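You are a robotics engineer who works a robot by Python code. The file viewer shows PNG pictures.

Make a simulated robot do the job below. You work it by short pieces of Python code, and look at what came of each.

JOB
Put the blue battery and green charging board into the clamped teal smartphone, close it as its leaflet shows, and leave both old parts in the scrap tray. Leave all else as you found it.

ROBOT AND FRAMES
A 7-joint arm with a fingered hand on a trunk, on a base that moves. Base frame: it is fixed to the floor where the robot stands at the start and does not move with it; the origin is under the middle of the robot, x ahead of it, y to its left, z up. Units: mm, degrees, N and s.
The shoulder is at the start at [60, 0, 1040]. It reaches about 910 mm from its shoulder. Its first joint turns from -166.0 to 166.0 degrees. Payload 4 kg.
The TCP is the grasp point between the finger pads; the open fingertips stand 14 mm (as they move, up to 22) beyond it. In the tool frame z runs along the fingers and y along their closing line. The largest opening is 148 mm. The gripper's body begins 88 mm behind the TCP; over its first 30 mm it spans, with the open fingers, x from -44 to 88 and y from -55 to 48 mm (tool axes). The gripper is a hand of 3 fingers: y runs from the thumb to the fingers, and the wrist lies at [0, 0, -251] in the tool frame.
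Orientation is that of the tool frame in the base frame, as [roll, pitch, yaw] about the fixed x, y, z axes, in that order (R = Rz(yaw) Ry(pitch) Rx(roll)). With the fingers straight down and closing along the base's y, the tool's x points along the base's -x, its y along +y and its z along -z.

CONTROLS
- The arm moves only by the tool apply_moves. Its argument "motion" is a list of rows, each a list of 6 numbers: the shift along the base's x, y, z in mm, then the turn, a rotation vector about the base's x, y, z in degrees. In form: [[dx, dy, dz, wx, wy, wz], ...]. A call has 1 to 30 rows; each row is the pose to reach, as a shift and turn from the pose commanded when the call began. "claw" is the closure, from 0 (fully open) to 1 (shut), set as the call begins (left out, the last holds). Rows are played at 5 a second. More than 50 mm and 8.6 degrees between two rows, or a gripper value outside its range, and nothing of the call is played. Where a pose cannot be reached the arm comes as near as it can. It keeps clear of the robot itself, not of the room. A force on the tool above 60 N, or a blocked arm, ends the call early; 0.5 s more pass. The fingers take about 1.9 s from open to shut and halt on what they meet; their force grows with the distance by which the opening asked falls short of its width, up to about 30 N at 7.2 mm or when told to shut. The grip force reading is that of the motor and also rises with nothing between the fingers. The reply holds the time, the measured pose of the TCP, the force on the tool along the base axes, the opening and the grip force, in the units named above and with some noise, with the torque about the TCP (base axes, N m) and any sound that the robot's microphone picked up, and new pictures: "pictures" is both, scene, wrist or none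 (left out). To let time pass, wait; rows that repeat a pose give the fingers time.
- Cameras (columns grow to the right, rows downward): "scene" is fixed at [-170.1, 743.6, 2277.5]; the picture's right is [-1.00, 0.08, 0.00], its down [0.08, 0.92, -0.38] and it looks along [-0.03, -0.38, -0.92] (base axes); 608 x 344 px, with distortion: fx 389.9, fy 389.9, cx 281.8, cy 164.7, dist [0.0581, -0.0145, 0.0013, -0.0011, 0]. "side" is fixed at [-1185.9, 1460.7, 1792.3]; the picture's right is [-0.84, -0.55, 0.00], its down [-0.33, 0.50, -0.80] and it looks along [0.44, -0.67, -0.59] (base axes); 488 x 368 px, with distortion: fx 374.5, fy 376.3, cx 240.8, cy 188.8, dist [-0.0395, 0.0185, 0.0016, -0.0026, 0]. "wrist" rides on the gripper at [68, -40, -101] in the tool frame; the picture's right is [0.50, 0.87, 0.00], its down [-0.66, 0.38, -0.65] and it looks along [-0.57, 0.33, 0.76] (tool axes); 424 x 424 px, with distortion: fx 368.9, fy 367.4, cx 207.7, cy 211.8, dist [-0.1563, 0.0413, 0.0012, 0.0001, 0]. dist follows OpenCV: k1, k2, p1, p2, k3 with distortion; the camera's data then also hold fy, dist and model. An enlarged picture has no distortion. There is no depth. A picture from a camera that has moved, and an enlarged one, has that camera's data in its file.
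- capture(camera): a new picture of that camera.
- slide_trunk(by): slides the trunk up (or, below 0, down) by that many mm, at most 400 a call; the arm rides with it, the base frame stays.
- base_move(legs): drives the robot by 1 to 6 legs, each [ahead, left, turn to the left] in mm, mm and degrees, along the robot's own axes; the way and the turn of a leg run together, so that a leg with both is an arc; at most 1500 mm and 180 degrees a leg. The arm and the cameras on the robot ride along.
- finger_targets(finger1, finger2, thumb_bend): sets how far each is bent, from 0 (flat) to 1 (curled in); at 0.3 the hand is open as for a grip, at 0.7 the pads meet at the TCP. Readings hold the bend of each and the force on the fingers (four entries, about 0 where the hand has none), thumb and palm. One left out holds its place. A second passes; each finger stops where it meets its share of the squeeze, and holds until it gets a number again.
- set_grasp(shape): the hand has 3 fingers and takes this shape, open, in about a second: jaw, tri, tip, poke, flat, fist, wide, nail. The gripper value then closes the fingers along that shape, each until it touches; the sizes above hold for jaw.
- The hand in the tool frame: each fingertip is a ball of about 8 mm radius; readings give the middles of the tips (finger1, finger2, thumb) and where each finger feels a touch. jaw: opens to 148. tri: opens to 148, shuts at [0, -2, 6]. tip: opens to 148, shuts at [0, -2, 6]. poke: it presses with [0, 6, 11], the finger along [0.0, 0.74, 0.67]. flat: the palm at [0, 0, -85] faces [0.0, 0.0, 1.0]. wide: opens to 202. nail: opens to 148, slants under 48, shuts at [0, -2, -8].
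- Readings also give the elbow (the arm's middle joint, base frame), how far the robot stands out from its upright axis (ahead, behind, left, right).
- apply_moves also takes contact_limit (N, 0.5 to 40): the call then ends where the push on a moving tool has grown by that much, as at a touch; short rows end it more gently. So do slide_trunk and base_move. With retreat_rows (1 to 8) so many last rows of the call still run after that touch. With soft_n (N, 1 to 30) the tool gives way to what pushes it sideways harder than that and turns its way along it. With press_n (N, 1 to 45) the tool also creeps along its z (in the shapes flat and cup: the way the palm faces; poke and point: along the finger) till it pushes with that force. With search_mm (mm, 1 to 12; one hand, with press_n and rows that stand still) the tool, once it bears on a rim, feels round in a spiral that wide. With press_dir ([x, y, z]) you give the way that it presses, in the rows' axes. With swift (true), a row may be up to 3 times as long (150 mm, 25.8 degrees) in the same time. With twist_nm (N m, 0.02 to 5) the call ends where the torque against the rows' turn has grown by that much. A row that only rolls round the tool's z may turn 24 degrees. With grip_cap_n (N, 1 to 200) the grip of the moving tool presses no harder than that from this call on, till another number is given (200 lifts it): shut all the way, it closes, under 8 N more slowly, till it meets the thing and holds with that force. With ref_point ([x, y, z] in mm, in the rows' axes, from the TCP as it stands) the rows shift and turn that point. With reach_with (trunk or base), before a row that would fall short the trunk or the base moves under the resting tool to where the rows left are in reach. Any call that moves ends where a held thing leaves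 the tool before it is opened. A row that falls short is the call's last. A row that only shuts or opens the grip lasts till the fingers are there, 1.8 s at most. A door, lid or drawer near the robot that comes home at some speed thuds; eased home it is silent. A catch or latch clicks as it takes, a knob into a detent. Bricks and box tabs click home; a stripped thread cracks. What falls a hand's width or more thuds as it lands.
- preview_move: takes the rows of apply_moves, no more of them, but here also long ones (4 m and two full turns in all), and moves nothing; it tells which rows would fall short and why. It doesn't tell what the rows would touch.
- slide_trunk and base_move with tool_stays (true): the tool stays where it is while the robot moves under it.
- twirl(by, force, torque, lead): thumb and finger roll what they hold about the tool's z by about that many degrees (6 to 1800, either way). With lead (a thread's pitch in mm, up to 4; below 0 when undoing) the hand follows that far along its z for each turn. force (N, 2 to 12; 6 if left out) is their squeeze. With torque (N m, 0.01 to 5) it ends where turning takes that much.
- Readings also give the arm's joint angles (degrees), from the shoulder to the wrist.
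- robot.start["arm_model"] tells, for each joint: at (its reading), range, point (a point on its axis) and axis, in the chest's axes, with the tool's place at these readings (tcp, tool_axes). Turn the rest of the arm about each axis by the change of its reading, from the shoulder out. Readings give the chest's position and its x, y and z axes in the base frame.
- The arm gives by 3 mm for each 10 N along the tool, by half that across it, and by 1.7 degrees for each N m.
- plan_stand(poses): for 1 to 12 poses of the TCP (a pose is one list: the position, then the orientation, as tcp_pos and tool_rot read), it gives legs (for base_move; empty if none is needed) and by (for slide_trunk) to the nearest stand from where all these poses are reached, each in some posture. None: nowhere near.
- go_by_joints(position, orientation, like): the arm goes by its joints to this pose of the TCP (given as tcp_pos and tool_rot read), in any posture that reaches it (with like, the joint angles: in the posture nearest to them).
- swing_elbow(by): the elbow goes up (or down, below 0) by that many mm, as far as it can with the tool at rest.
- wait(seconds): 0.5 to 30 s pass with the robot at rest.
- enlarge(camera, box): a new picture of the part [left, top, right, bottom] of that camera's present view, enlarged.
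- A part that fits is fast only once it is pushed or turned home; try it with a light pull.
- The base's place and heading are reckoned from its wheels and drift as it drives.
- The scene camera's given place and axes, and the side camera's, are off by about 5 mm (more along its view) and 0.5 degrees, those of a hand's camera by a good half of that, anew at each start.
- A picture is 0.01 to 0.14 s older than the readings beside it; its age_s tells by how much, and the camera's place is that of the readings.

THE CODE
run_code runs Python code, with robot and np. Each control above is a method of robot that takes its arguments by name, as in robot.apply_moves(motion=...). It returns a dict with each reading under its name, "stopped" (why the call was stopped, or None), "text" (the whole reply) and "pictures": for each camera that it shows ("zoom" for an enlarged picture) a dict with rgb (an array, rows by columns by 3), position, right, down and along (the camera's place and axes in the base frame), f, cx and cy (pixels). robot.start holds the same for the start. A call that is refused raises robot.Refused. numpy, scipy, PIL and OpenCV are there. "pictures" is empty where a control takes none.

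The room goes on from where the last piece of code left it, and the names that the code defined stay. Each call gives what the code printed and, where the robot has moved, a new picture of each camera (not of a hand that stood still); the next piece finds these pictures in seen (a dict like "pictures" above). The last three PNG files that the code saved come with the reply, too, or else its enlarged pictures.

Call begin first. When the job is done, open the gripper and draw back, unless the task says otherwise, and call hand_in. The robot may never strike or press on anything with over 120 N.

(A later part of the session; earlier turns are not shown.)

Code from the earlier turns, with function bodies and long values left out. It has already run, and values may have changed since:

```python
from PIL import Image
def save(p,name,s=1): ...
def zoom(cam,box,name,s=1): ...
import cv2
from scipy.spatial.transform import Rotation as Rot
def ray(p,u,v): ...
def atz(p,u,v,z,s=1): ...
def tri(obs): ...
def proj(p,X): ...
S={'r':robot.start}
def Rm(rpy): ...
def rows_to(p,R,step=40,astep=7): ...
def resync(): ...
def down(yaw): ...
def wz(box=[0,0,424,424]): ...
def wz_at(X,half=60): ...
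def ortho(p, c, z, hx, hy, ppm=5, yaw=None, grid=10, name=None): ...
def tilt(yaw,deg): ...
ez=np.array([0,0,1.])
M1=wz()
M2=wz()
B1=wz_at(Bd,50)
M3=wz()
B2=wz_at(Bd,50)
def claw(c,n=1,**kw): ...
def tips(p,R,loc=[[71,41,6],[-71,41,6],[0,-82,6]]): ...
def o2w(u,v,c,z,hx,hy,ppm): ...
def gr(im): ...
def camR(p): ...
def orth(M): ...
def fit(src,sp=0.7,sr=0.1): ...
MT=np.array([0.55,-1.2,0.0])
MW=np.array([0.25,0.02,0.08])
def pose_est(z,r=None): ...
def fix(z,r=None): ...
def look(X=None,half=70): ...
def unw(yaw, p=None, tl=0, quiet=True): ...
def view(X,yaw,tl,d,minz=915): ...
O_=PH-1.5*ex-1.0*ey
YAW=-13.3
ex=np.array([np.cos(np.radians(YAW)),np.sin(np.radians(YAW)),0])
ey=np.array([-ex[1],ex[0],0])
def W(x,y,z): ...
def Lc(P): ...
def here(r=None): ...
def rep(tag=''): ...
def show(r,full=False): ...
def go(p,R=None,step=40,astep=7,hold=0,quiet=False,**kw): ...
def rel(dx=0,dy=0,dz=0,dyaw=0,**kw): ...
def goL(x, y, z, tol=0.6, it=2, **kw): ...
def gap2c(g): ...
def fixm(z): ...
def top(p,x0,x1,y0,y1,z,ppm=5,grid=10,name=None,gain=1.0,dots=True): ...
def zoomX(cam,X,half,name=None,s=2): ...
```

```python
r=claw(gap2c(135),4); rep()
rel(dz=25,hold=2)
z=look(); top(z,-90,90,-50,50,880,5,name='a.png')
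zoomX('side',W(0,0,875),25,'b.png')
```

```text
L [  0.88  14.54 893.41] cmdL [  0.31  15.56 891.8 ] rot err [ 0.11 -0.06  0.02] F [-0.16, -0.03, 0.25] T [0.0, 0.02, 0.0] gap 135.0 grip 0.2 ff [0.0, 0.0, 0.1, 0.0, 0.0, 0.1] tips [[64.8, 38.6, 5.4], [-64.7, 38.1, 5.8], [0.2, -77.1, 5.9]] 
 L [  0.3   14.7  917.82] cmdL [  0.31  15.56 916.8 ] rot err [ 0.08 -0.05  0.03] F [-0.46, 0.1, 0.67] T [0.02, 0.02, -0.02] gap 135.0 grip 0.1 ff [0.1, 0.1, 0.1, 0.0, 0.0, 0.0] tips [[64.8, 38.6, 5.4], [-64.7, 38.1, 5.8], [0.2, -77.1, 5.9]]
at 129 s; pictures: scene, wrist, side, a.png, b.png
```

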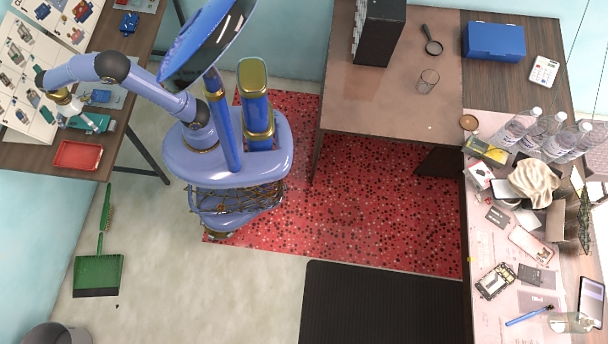

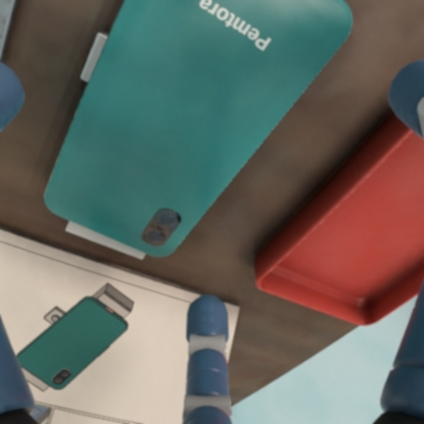

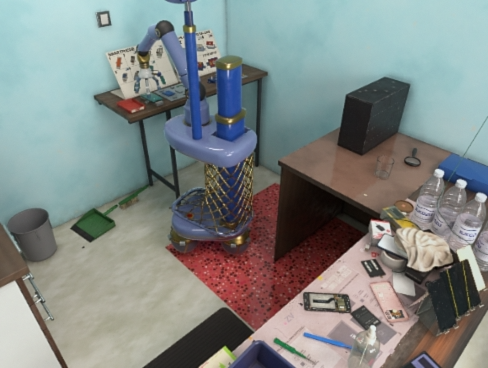

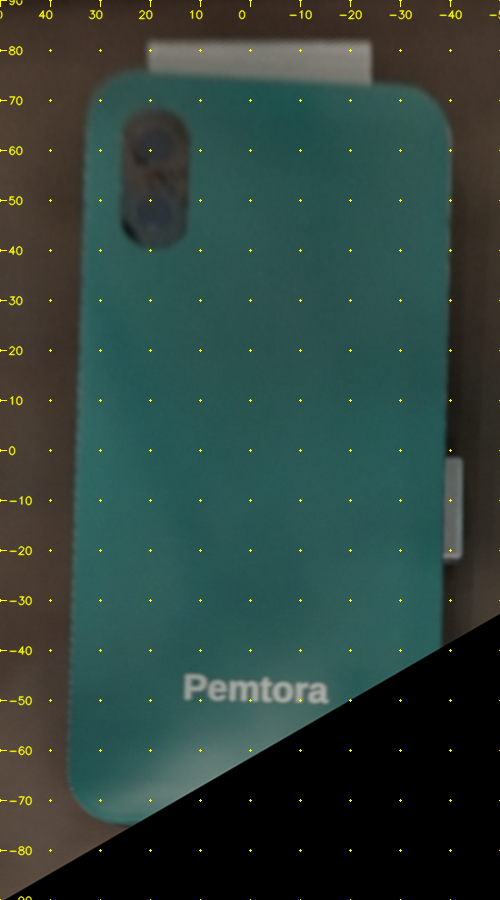

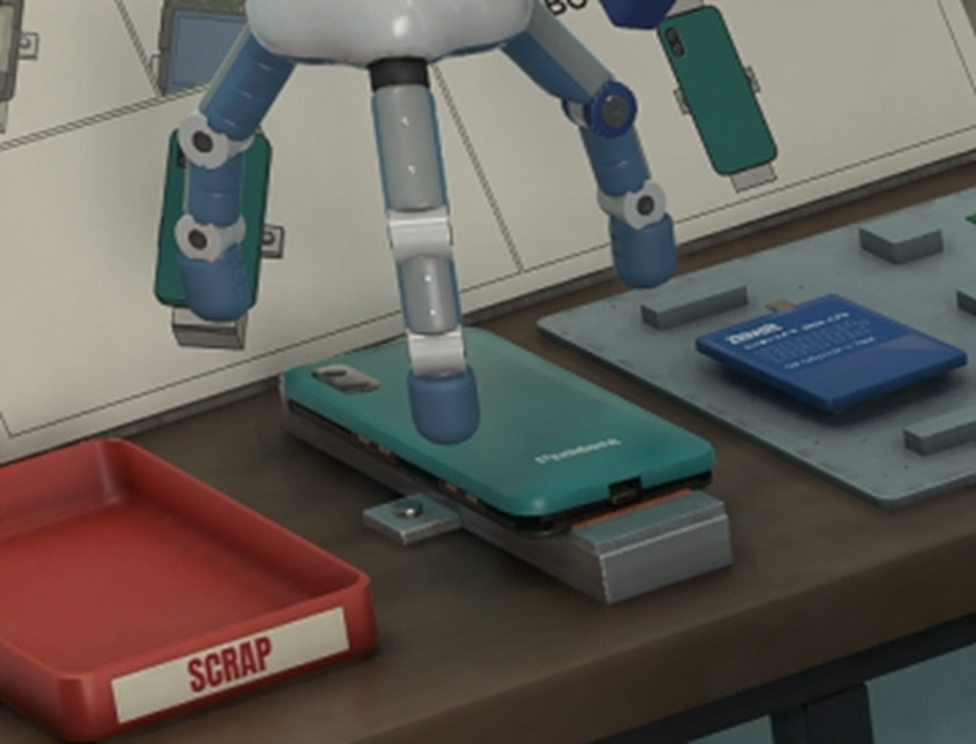

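```python
rel(dy=-0.5,dz=-30,dyaw=-1.3,step=10,quiet=True)
rel(dz=-9.5,step=3,contact_limit=4,hold=1)
r=claw(gap2c(114),3,grip_cap_n=4); rep()
r=claw(gap2c(96),5,grip_cap_n=4); rep()
show(robot.wait(seconds=1));show(robot.wait(seconds=2))
zoomX('side',W(0,0,885),25,'b.png')
```

```text
L [  1.16  14.94 876.84] cmdL [  0.31  15.06 877.3 ] rot err [ 0.11 -0.   -0.24] F [0.2, 0.3, -0.1] T [0.02, 0.02, 0.01] gap 135.0 grip 0.0 ff [0.0, 0.0, 0.0, 0.0, 0.0, 0.0] tips [[64.8, 38.6, 5.4], [-64.7, 38.1, 5.8], [0.2, -77.1, 5.9]] 
 L [  1.16  14.86 876.82] cmdL [  0.31  15.06 877.3 ] rot err [ 0.07  0.01 -0.23] F [-0.01, 0.16, 0.05] T [0.0, -0.02, 0.01] gap 112.2 grip 0.0 ff [0.1, 0.1, 0.0, 0.1, 0.1, 0.0] tips [[55.3, 31.8, 5.9], [-56.0, 31.6, 5.9], [-0.1, -65.1, 6.7]] 
 L [  1.29  15.16 876.79] cmdL [  0.31  15.06 877.3 ] rot err [ 0.11 -0.   -0.13] F [0.79, 0.45, 0.08] T [0.0, -0.01, 0.02] gap 94.2 grip 0.8 ff [1.1, 1.9, 0.1, 0.0, 2.0, 0.0] tips [[45.0, 26.7, 5.7], [-46.1, 29.4, 6.7], [-0.2, -58.8, 5.9]] 
    touch [[46.4, 22.2, 0.6], [-46.0, 22.8, 3.2], [-0.3, -51.9, 4.0]]
 L [  1.21  15.08 876.84] cmdL [  0.31  15.06 877.3 ] rot err [ 0.11  0.   -0.13] F [0.74, 0.75, -0.17] T [0.0, -0.01, 0.01] gap 94.6 grip 1.0 ff [1.0, 1.4, 0.0, 0.0, 1.7, 0.1] tips [[45.6, 27.9, 6.9], [-46.1, 29.4, 6.7], [0.3, -60.1, 6.4]] 
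    touch [[47.7, 21.0, -0.6], [-47.0, 22.5, 3.7], [0.8, -52.7, 4.4]]
 L [  1.21  15.08 876.78] cmdL [  0.31  15.06 877.3 ] rot err [ 0.11  0.   -0.13] F [0.41, 0.58, -0.04] T [0.0, 0.03, 0.04] gap 94.6 grip 0.7 ff [0.9, 1.5, 0.1, 0.0, 1.7, 0.0] tips [[45.6, 27.9, 6.9], [-46.1, 29.4, 6.7], [0.3, -60.1, 6.4]] 
    touch [[48.5, 21.8, 0.3], [-46.8, 22.8, 3.6], [-0.2, -52.7, 4.5]]
at 138 s; pictures: scene, wrist, side, b.png
```

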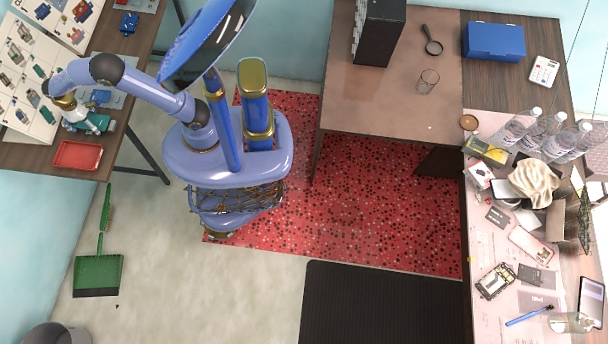

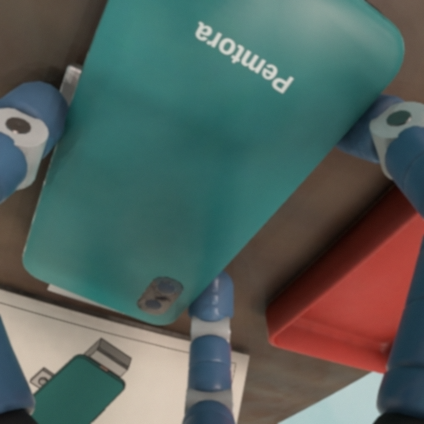

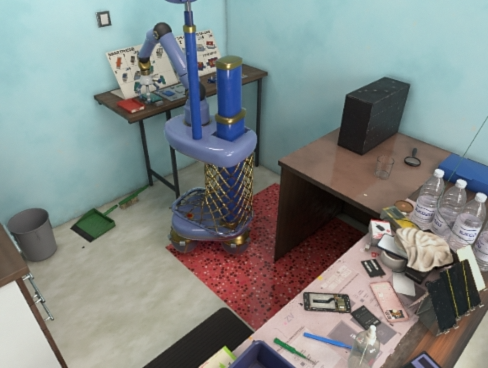

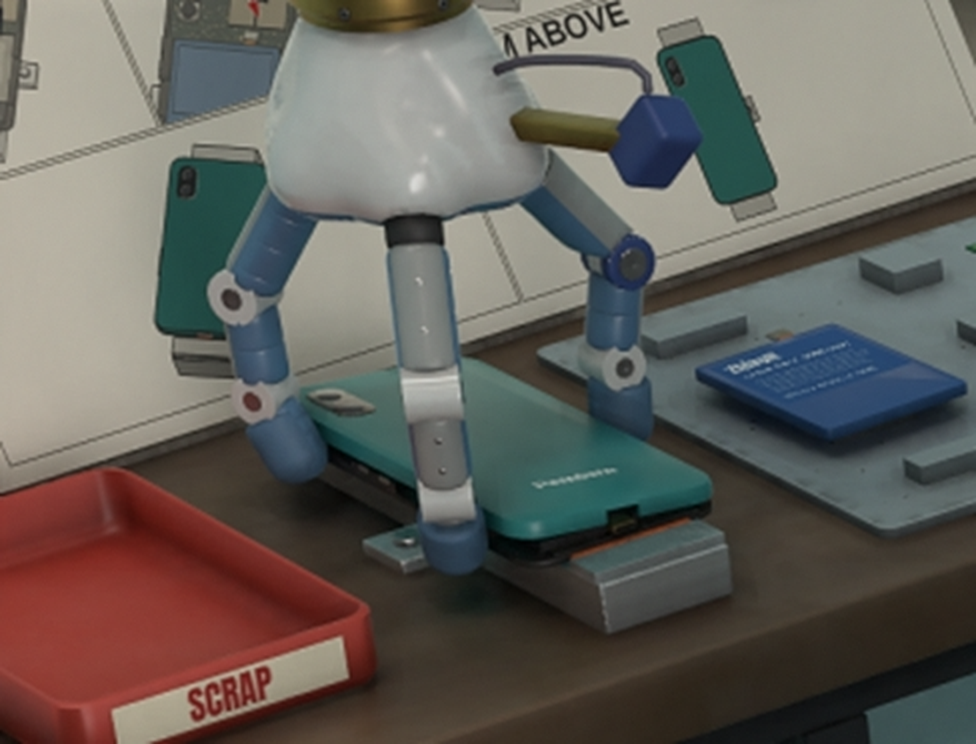

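```python
r=claw(gap2c(91),4,grip_cap_n=3); rep()
rel(dz=14,step=3,hold=2)
show(robot.wait(seconds=2))
zoomX('side',W(0,0,895),25,'b.png')
```

```text
L [  1.27  15.26 876.79] cmdL [  0.31  15.06 877.3 ] rot err [ 0.11 -0.   -0.13] F [0.74, 0.94, 0.49] T [-0.01, -0.04, 0.01] gap 92.9 grip 3.1 ff [2.3, 2.7, 0.1, 0.1, 3.9, 0.0] tips [[44.0, 27.3, 6.4], [-45.3, 28.0, 5.6], [-0.6, -59.7, 5.8]] 
    touch [[47.0, 21.0, -0.1], [-46.2, 22.9, 3.2], [-0.2, -52.4, 3.1]]
 L [  0.01  15.77 891.17] cmdL [  0.31  15.06 891.3 ] rot err [ 0.1  -0.03 -0.17] F [0.32, 0.16, -0.43] T [0.04, -0.01, 0.0] gap 91.8 grip 3.4 ff [2.1, 2.3, 0.0, 0.0, 4.4, 0.1] tips [[44.0, 27.3, 6.4], [-44.0, 27.7, 5.9], [-0.6, -59.7, 5.8]] 
    touch [[45.8, 21.9, -0.3], [-45.9, 22.7, 0.4], [0.3, -53.2, 3.4]]
 L [ -0.11  15.8  891.07] cmdL [  0.31  15.06 891.3 ] rot err [ 0.11 -0.02 -0.17] F [-0.07, -0.19, -0.12] T [-0.01, 0.0, -0.02] gap 91.8 grip 3.0 ff [2.0, 2.2, 0.1, 0.0, 4.4, 0.0] tips [[44.0, 27.3, 6.4], [-44.0, 27.7, 5.9], [-0.6, -59.7, 5.8]] 
    touch [[46.5, 21.7, -0.5], [-46.0, 22.1, 0.0], [0.6, -53.2, 2.8]]
at 143 s; pictures: scene, wrist, side, b.png
```

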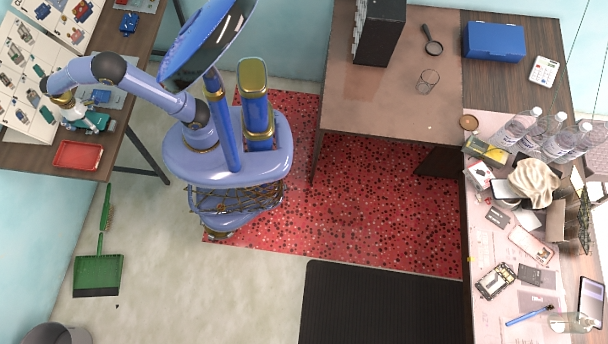

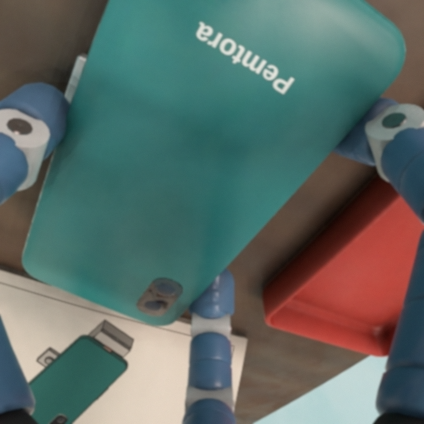

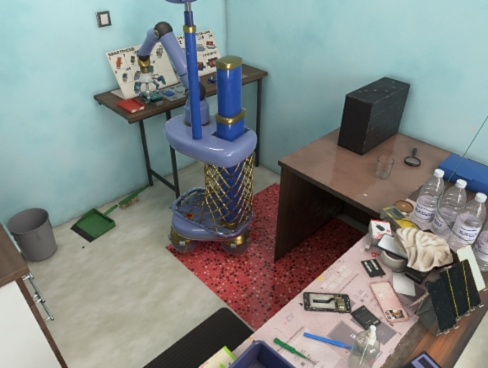

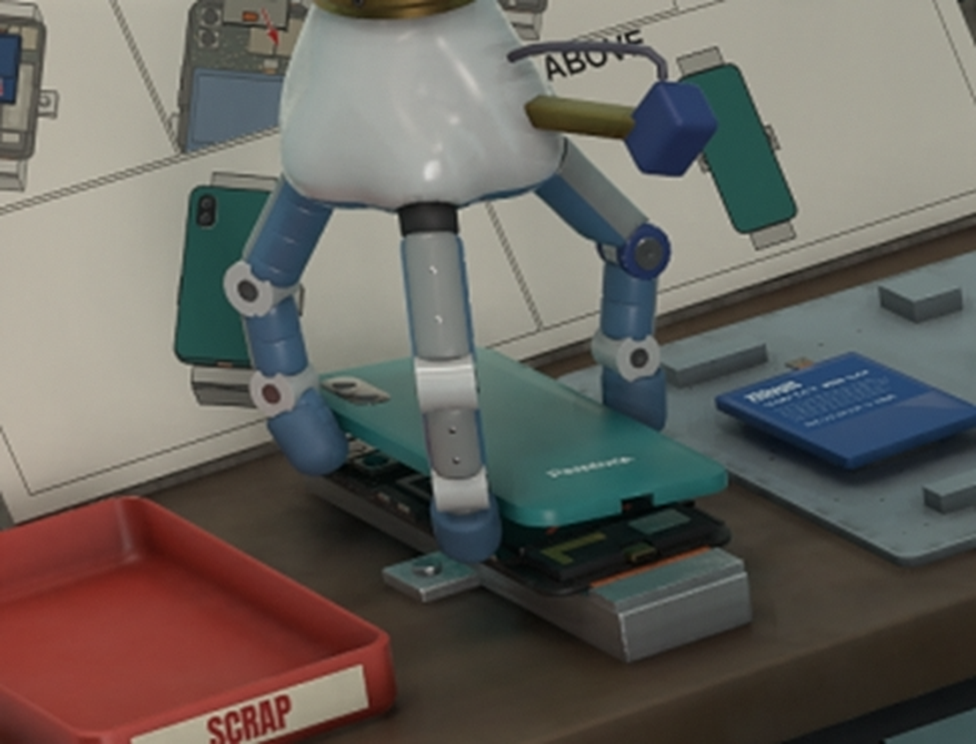

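```python
rel(dz=20,step=8,quiet=True)
r=go(W(-12,-311+15.5,910),down(YAW),step=15,hold=2)
z=look(); top(z,-100,110,-370,-230,864,4,name='a.png',gain=1.3)
zoomX('scene',W(0,-300,875),45,'b.png')
```

```text
L [ -13.28 -295.8   910.44] cmdL [ -12.  -295.5  910. ] rot err [-0.12  0.1  -0.13] F [0.21, 0.05, -0.12] T [0.02, 0.01, -0.02] gap 91.5 grip 1.1 ff [1.6, 1.9, 0.1, 0.0, 3.6, 0.0] tips [[43.6, 27.0, 5.8], [-42.6, 26.6, 5.1], [-0.6, -59.7, 5.8]] 
    touch [[46.8, 21.7, -0.9], [-45.9, 22.1, -0.6], [-0.3, -52.8, 2.7]]
at 149 s; pictures: scene, wrist, side, a.png, b.png
```

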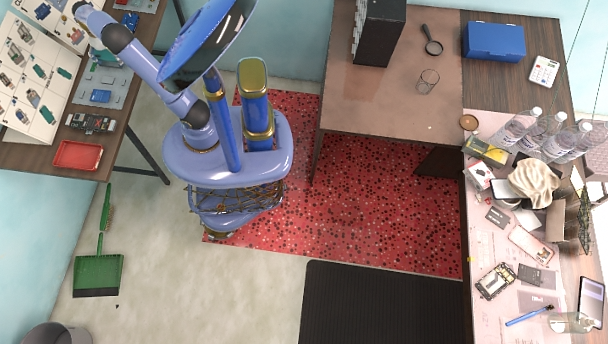

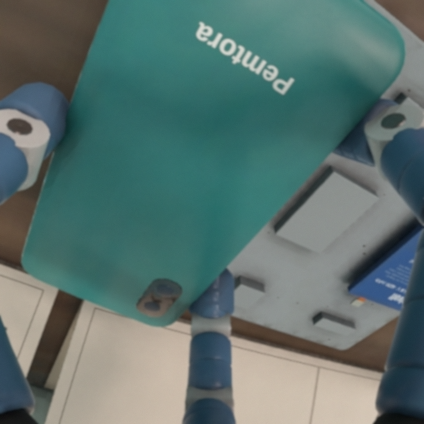

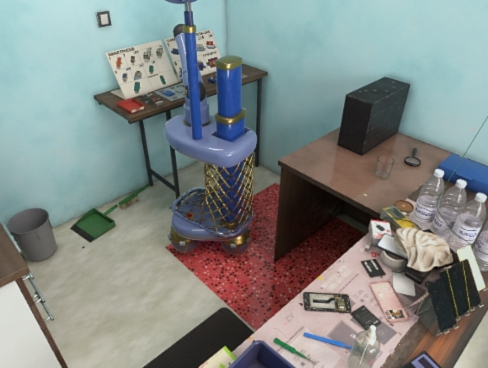

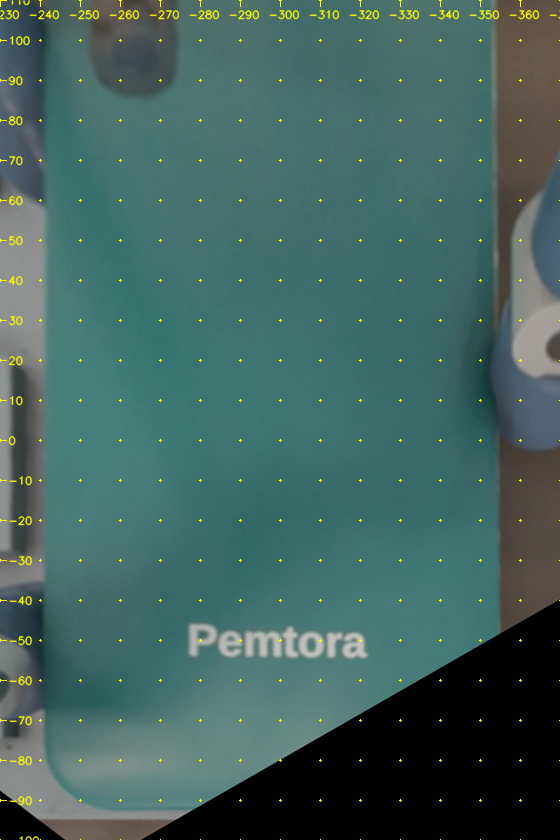

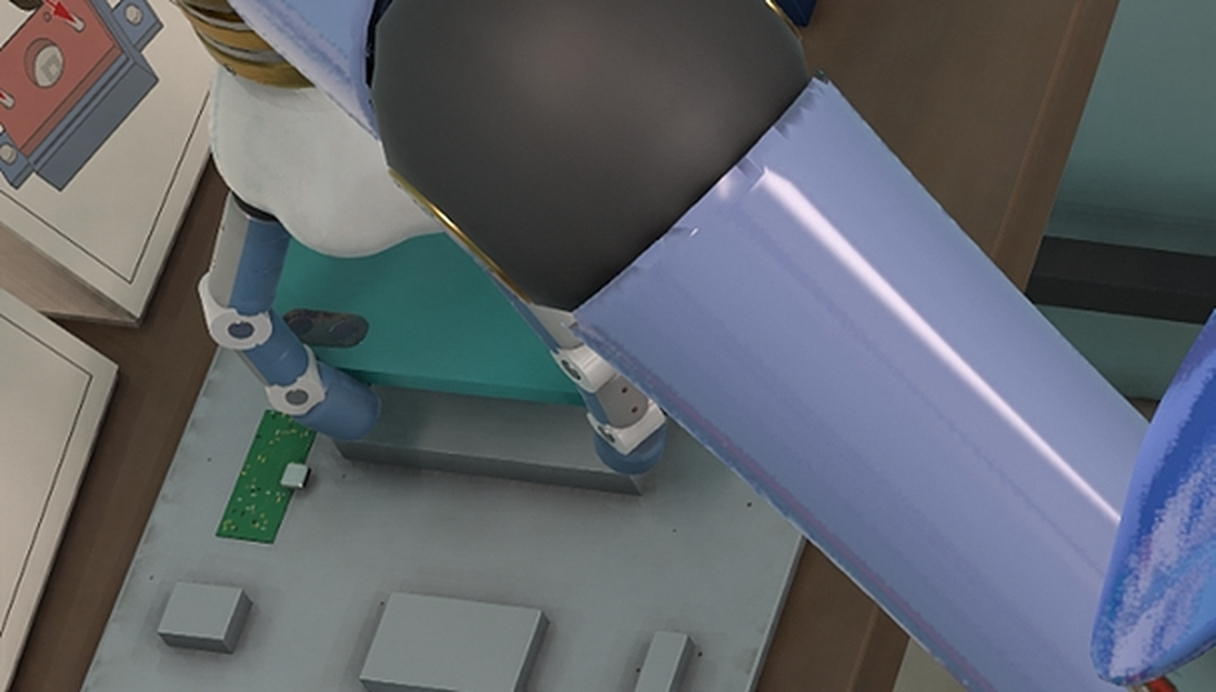

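```python
rel(dx=1,dy=2,dz=-28,step=7,quiet=True)
r=rel(dz=-16,step=1.5,contact_limit=2.5)
zoomX('scene',W(0,-300,875),45,'b.png')
```

```text
L [ -11.01 -295.12  869.32] cmdL [ -11.   -293.5   868.79] rot err [ 0.02  0.1  -0.09] F [-0.8, -1.3, 1.5] T [0.01, 0.0, -0.01] gap 91.4 grip 1.7 ff [2.2, 2.4, 0.0, 0.0, 3.4, 0.1] tips [[43.7, 26.6, 5.7], [-43.8, 27.1, 6.1], [-0.6, -59.7, 5.8]] STOP stopped in row 11: the force on the tool changed by as much as was asked; the commanded pose now lies on the row's line, as far along as the tool got
    touch [[46.0, 23.6, 3.9], [-45.7, 23.1, 4.1], [-0.2, -52.7, 2.8]]
    stopped in row 11 the force on the tool changed by as much as was asked; the commanded pose now lies on the row's line, as far along as the tool got
at 153 s; pictures: scene, wrist, side, b.png
```

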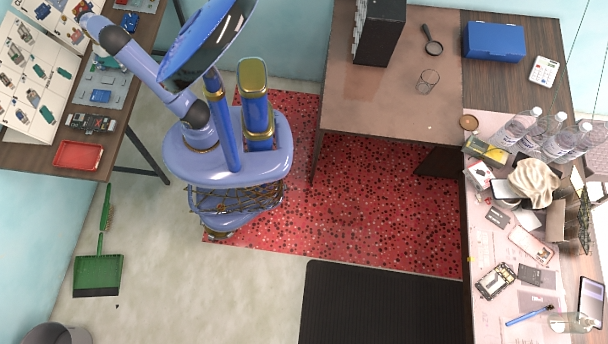

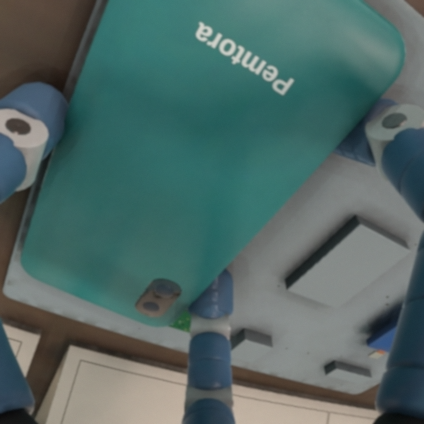

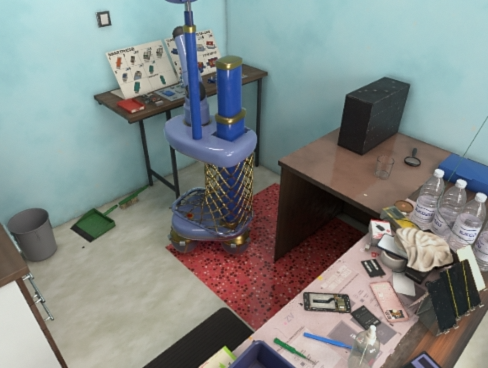

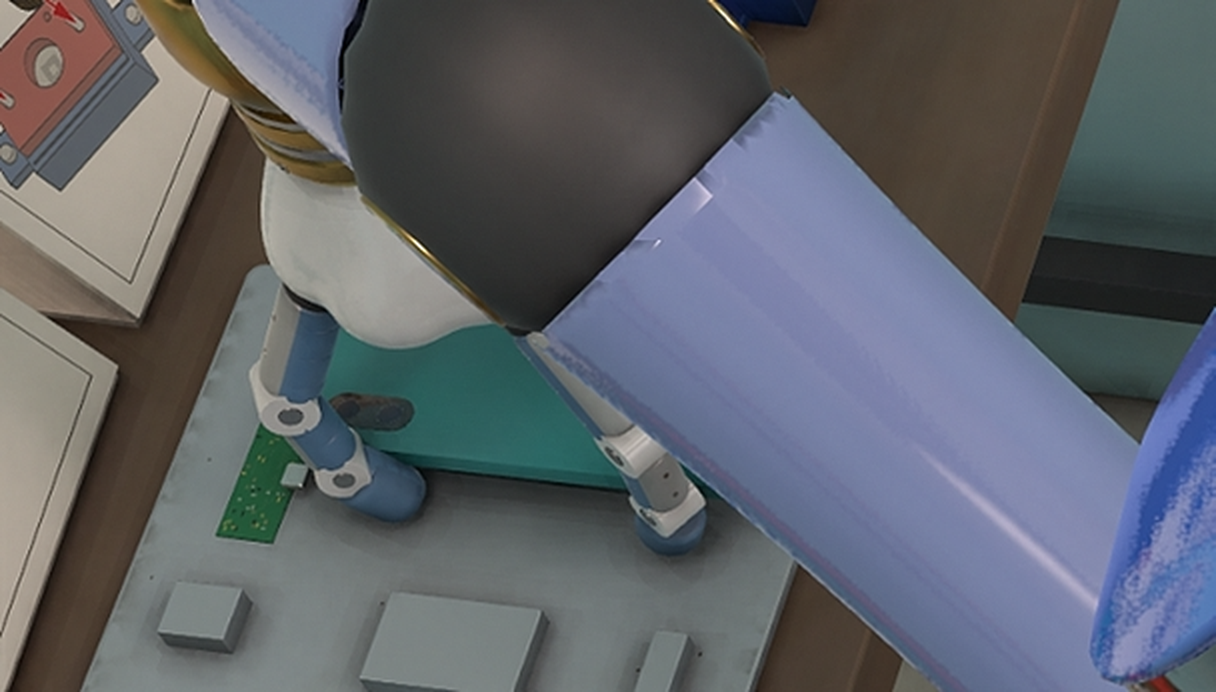

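```python
rel(dz=0.8,quiet=True)
for g in (100,106,112,122): r=claw(gap2c(g),2)
rep()
rel(dz=20,step=4,quiet=True); rel(dz=50,hold=2,quiet=True)
z=look(); top(z,-100,110,-370,-230,865,4,name='c.png',gain=1.3)
claw(0,1)
S['yaw']=YAW
IV=[]
for yaw,tl,xc in [(-43.3,25,40),(-43.3,25,-45)]:
    view(W(xc,0,872),yaw,tl,215,minz=900); IV.append(look(W(xc,0,872),85))
top(IV[0],-5,85,-45,45,872,10,name='a.png',gain=1.6,dots=False); top(IV[1],-88,2,-45,45,872,10,name='b.png',gain=1.6,dots=False)
```

```text
L [ -12.43 -293.88  869.15] cmdL [ -11.   -293.5   869.59] rot err [-0.03  0.14 -0.09] F [0.04, -0.11, 0.12] T [0.0, 0.01, -0.02] gap 120.8 grip 0.0 ff [0.0, 0.0, 0.1, 0.0, 0.0, 0.1] tips [[58.3, 34.2, 5.7], [-60.1, 34.7, 6.1], [-0.4, -68.0, 6.1]]
at 164 s; pictures: scene, wrist, side, c.png, a.png, b.png
```

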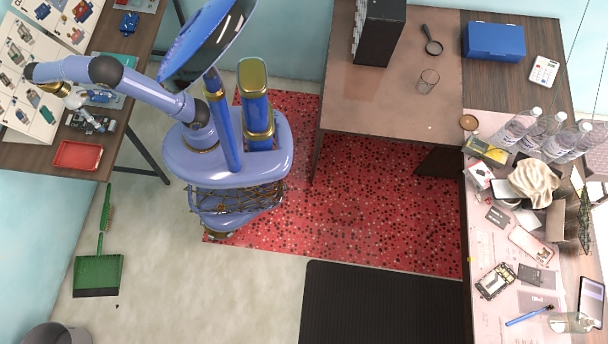

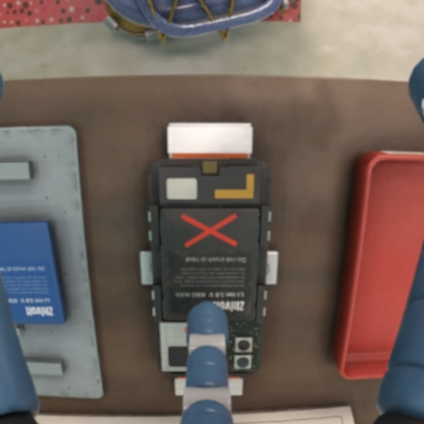

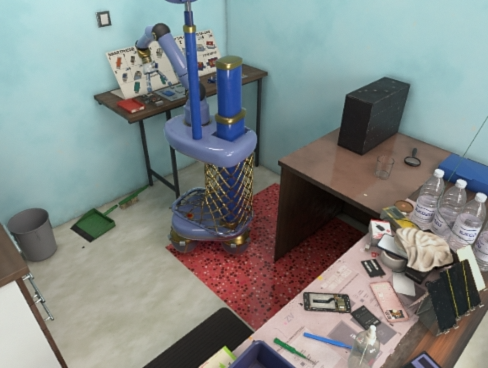

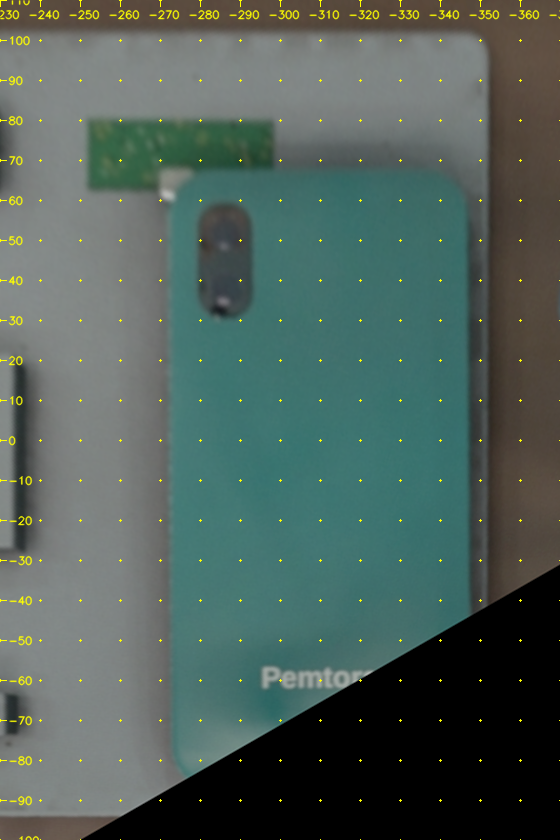

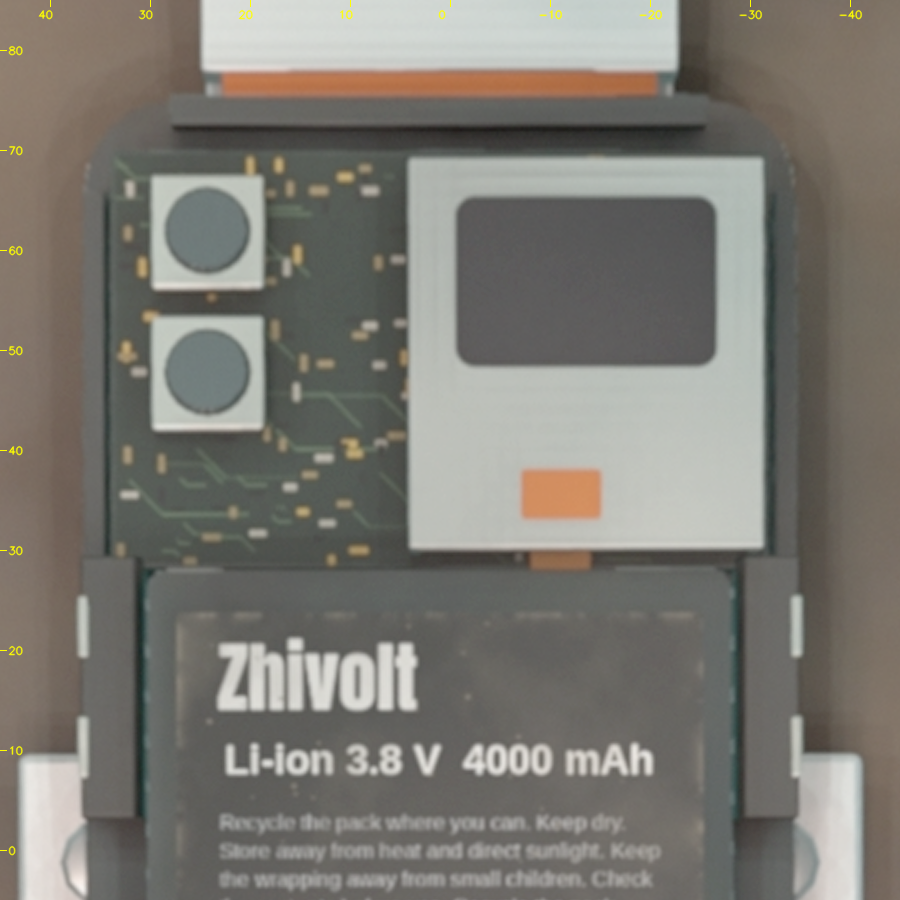

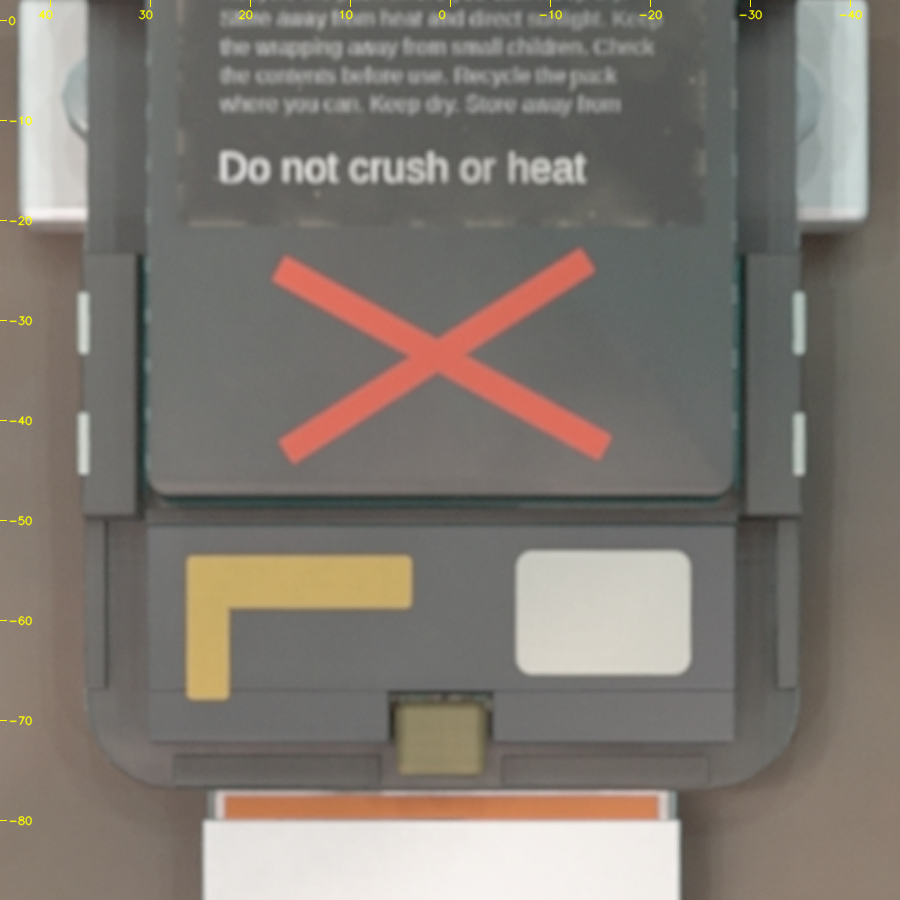

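```python
def up(z,name,s=2): Image.fromarray((255*(z['rgb'][::-1,::-1]/255.)**(1/1.5)).astype(np.uint8)).resize((424*s,424*s),Image.LANCZOS).save(name)
view(W(-10,0,872),-100,-15,230,minz=900)
OL=[look(W(x,0,872),62) for x in (50,-10,-60)]
for z,n in zip(OL,'abc'): up(z,n+'.png')
```

```text
at 167 s; pictures: scene, wrist, side, a.png, b.png, c.png
```

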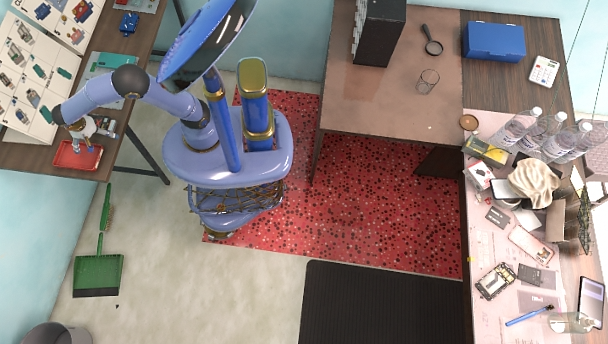

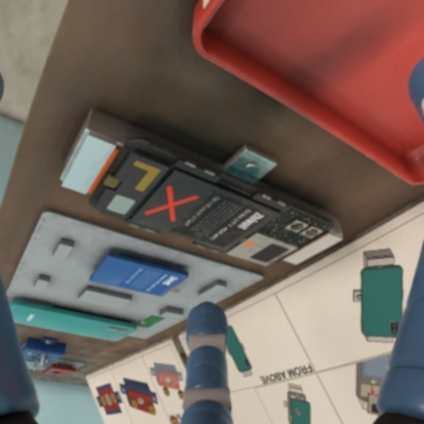

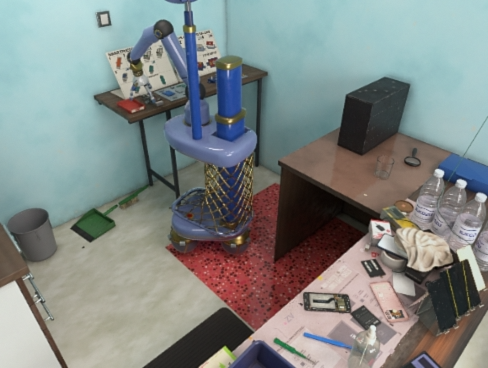

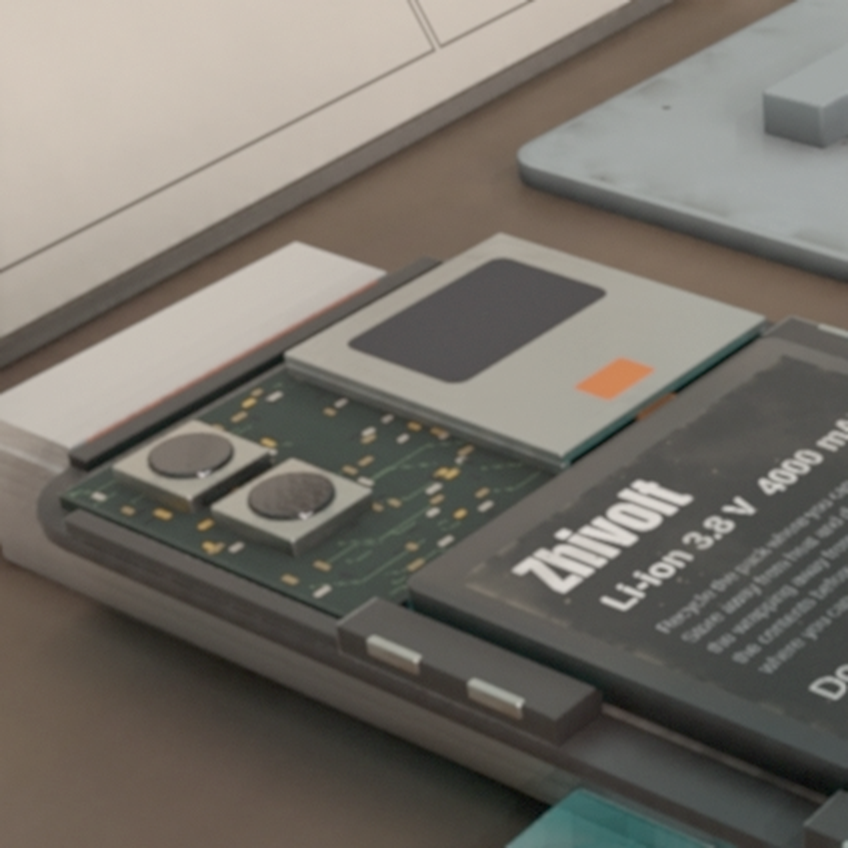

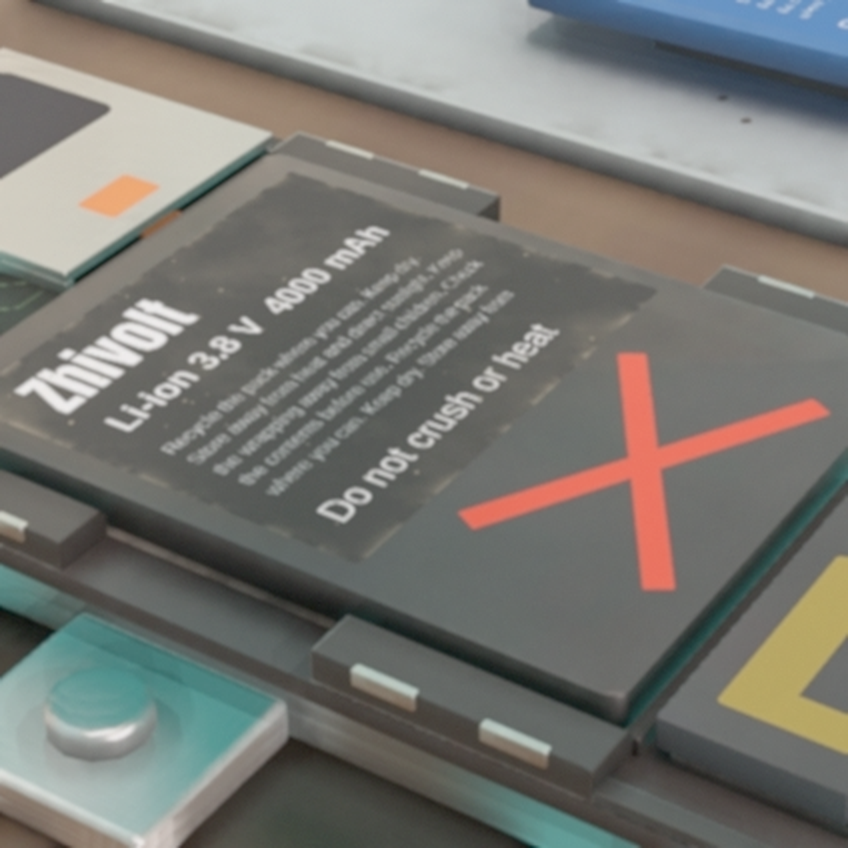

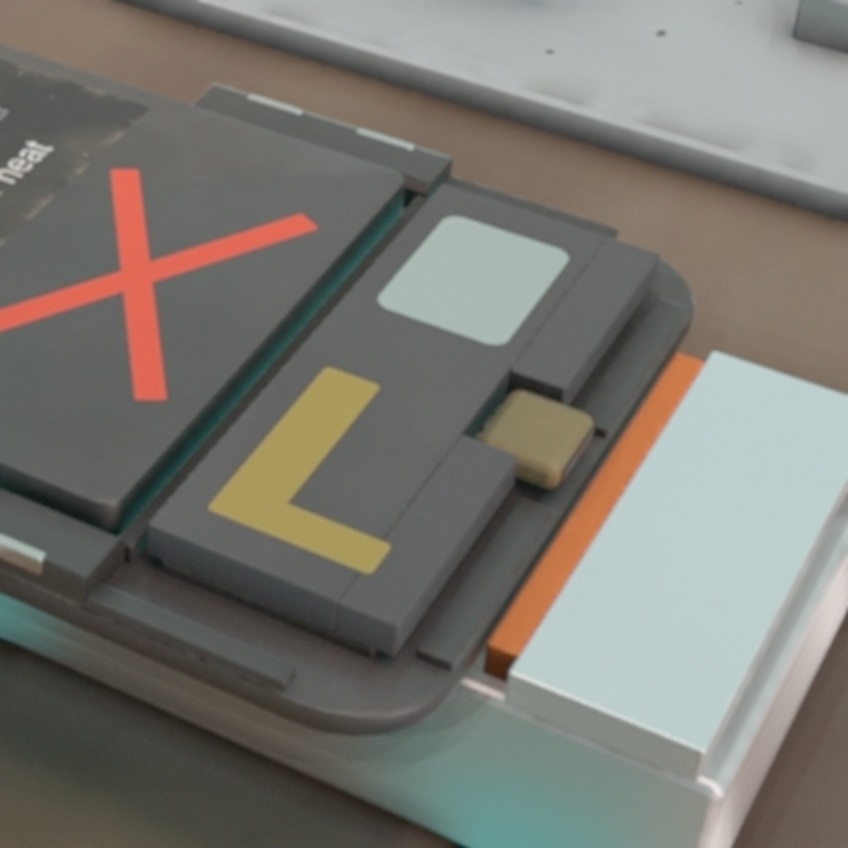

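```python
rel(dz=20,quiet=True)
view(W(-10,0,872),15,-15,230,minz=900)
OR=[look(W(x,0,872),62) for x in (50,-10,-60)]
for z,n in zip(OR,'abc'): up(z,n+'.png')
```

```text
at 172 s; pictures: scene, wrist, side, a.png, b.png, c.png
```

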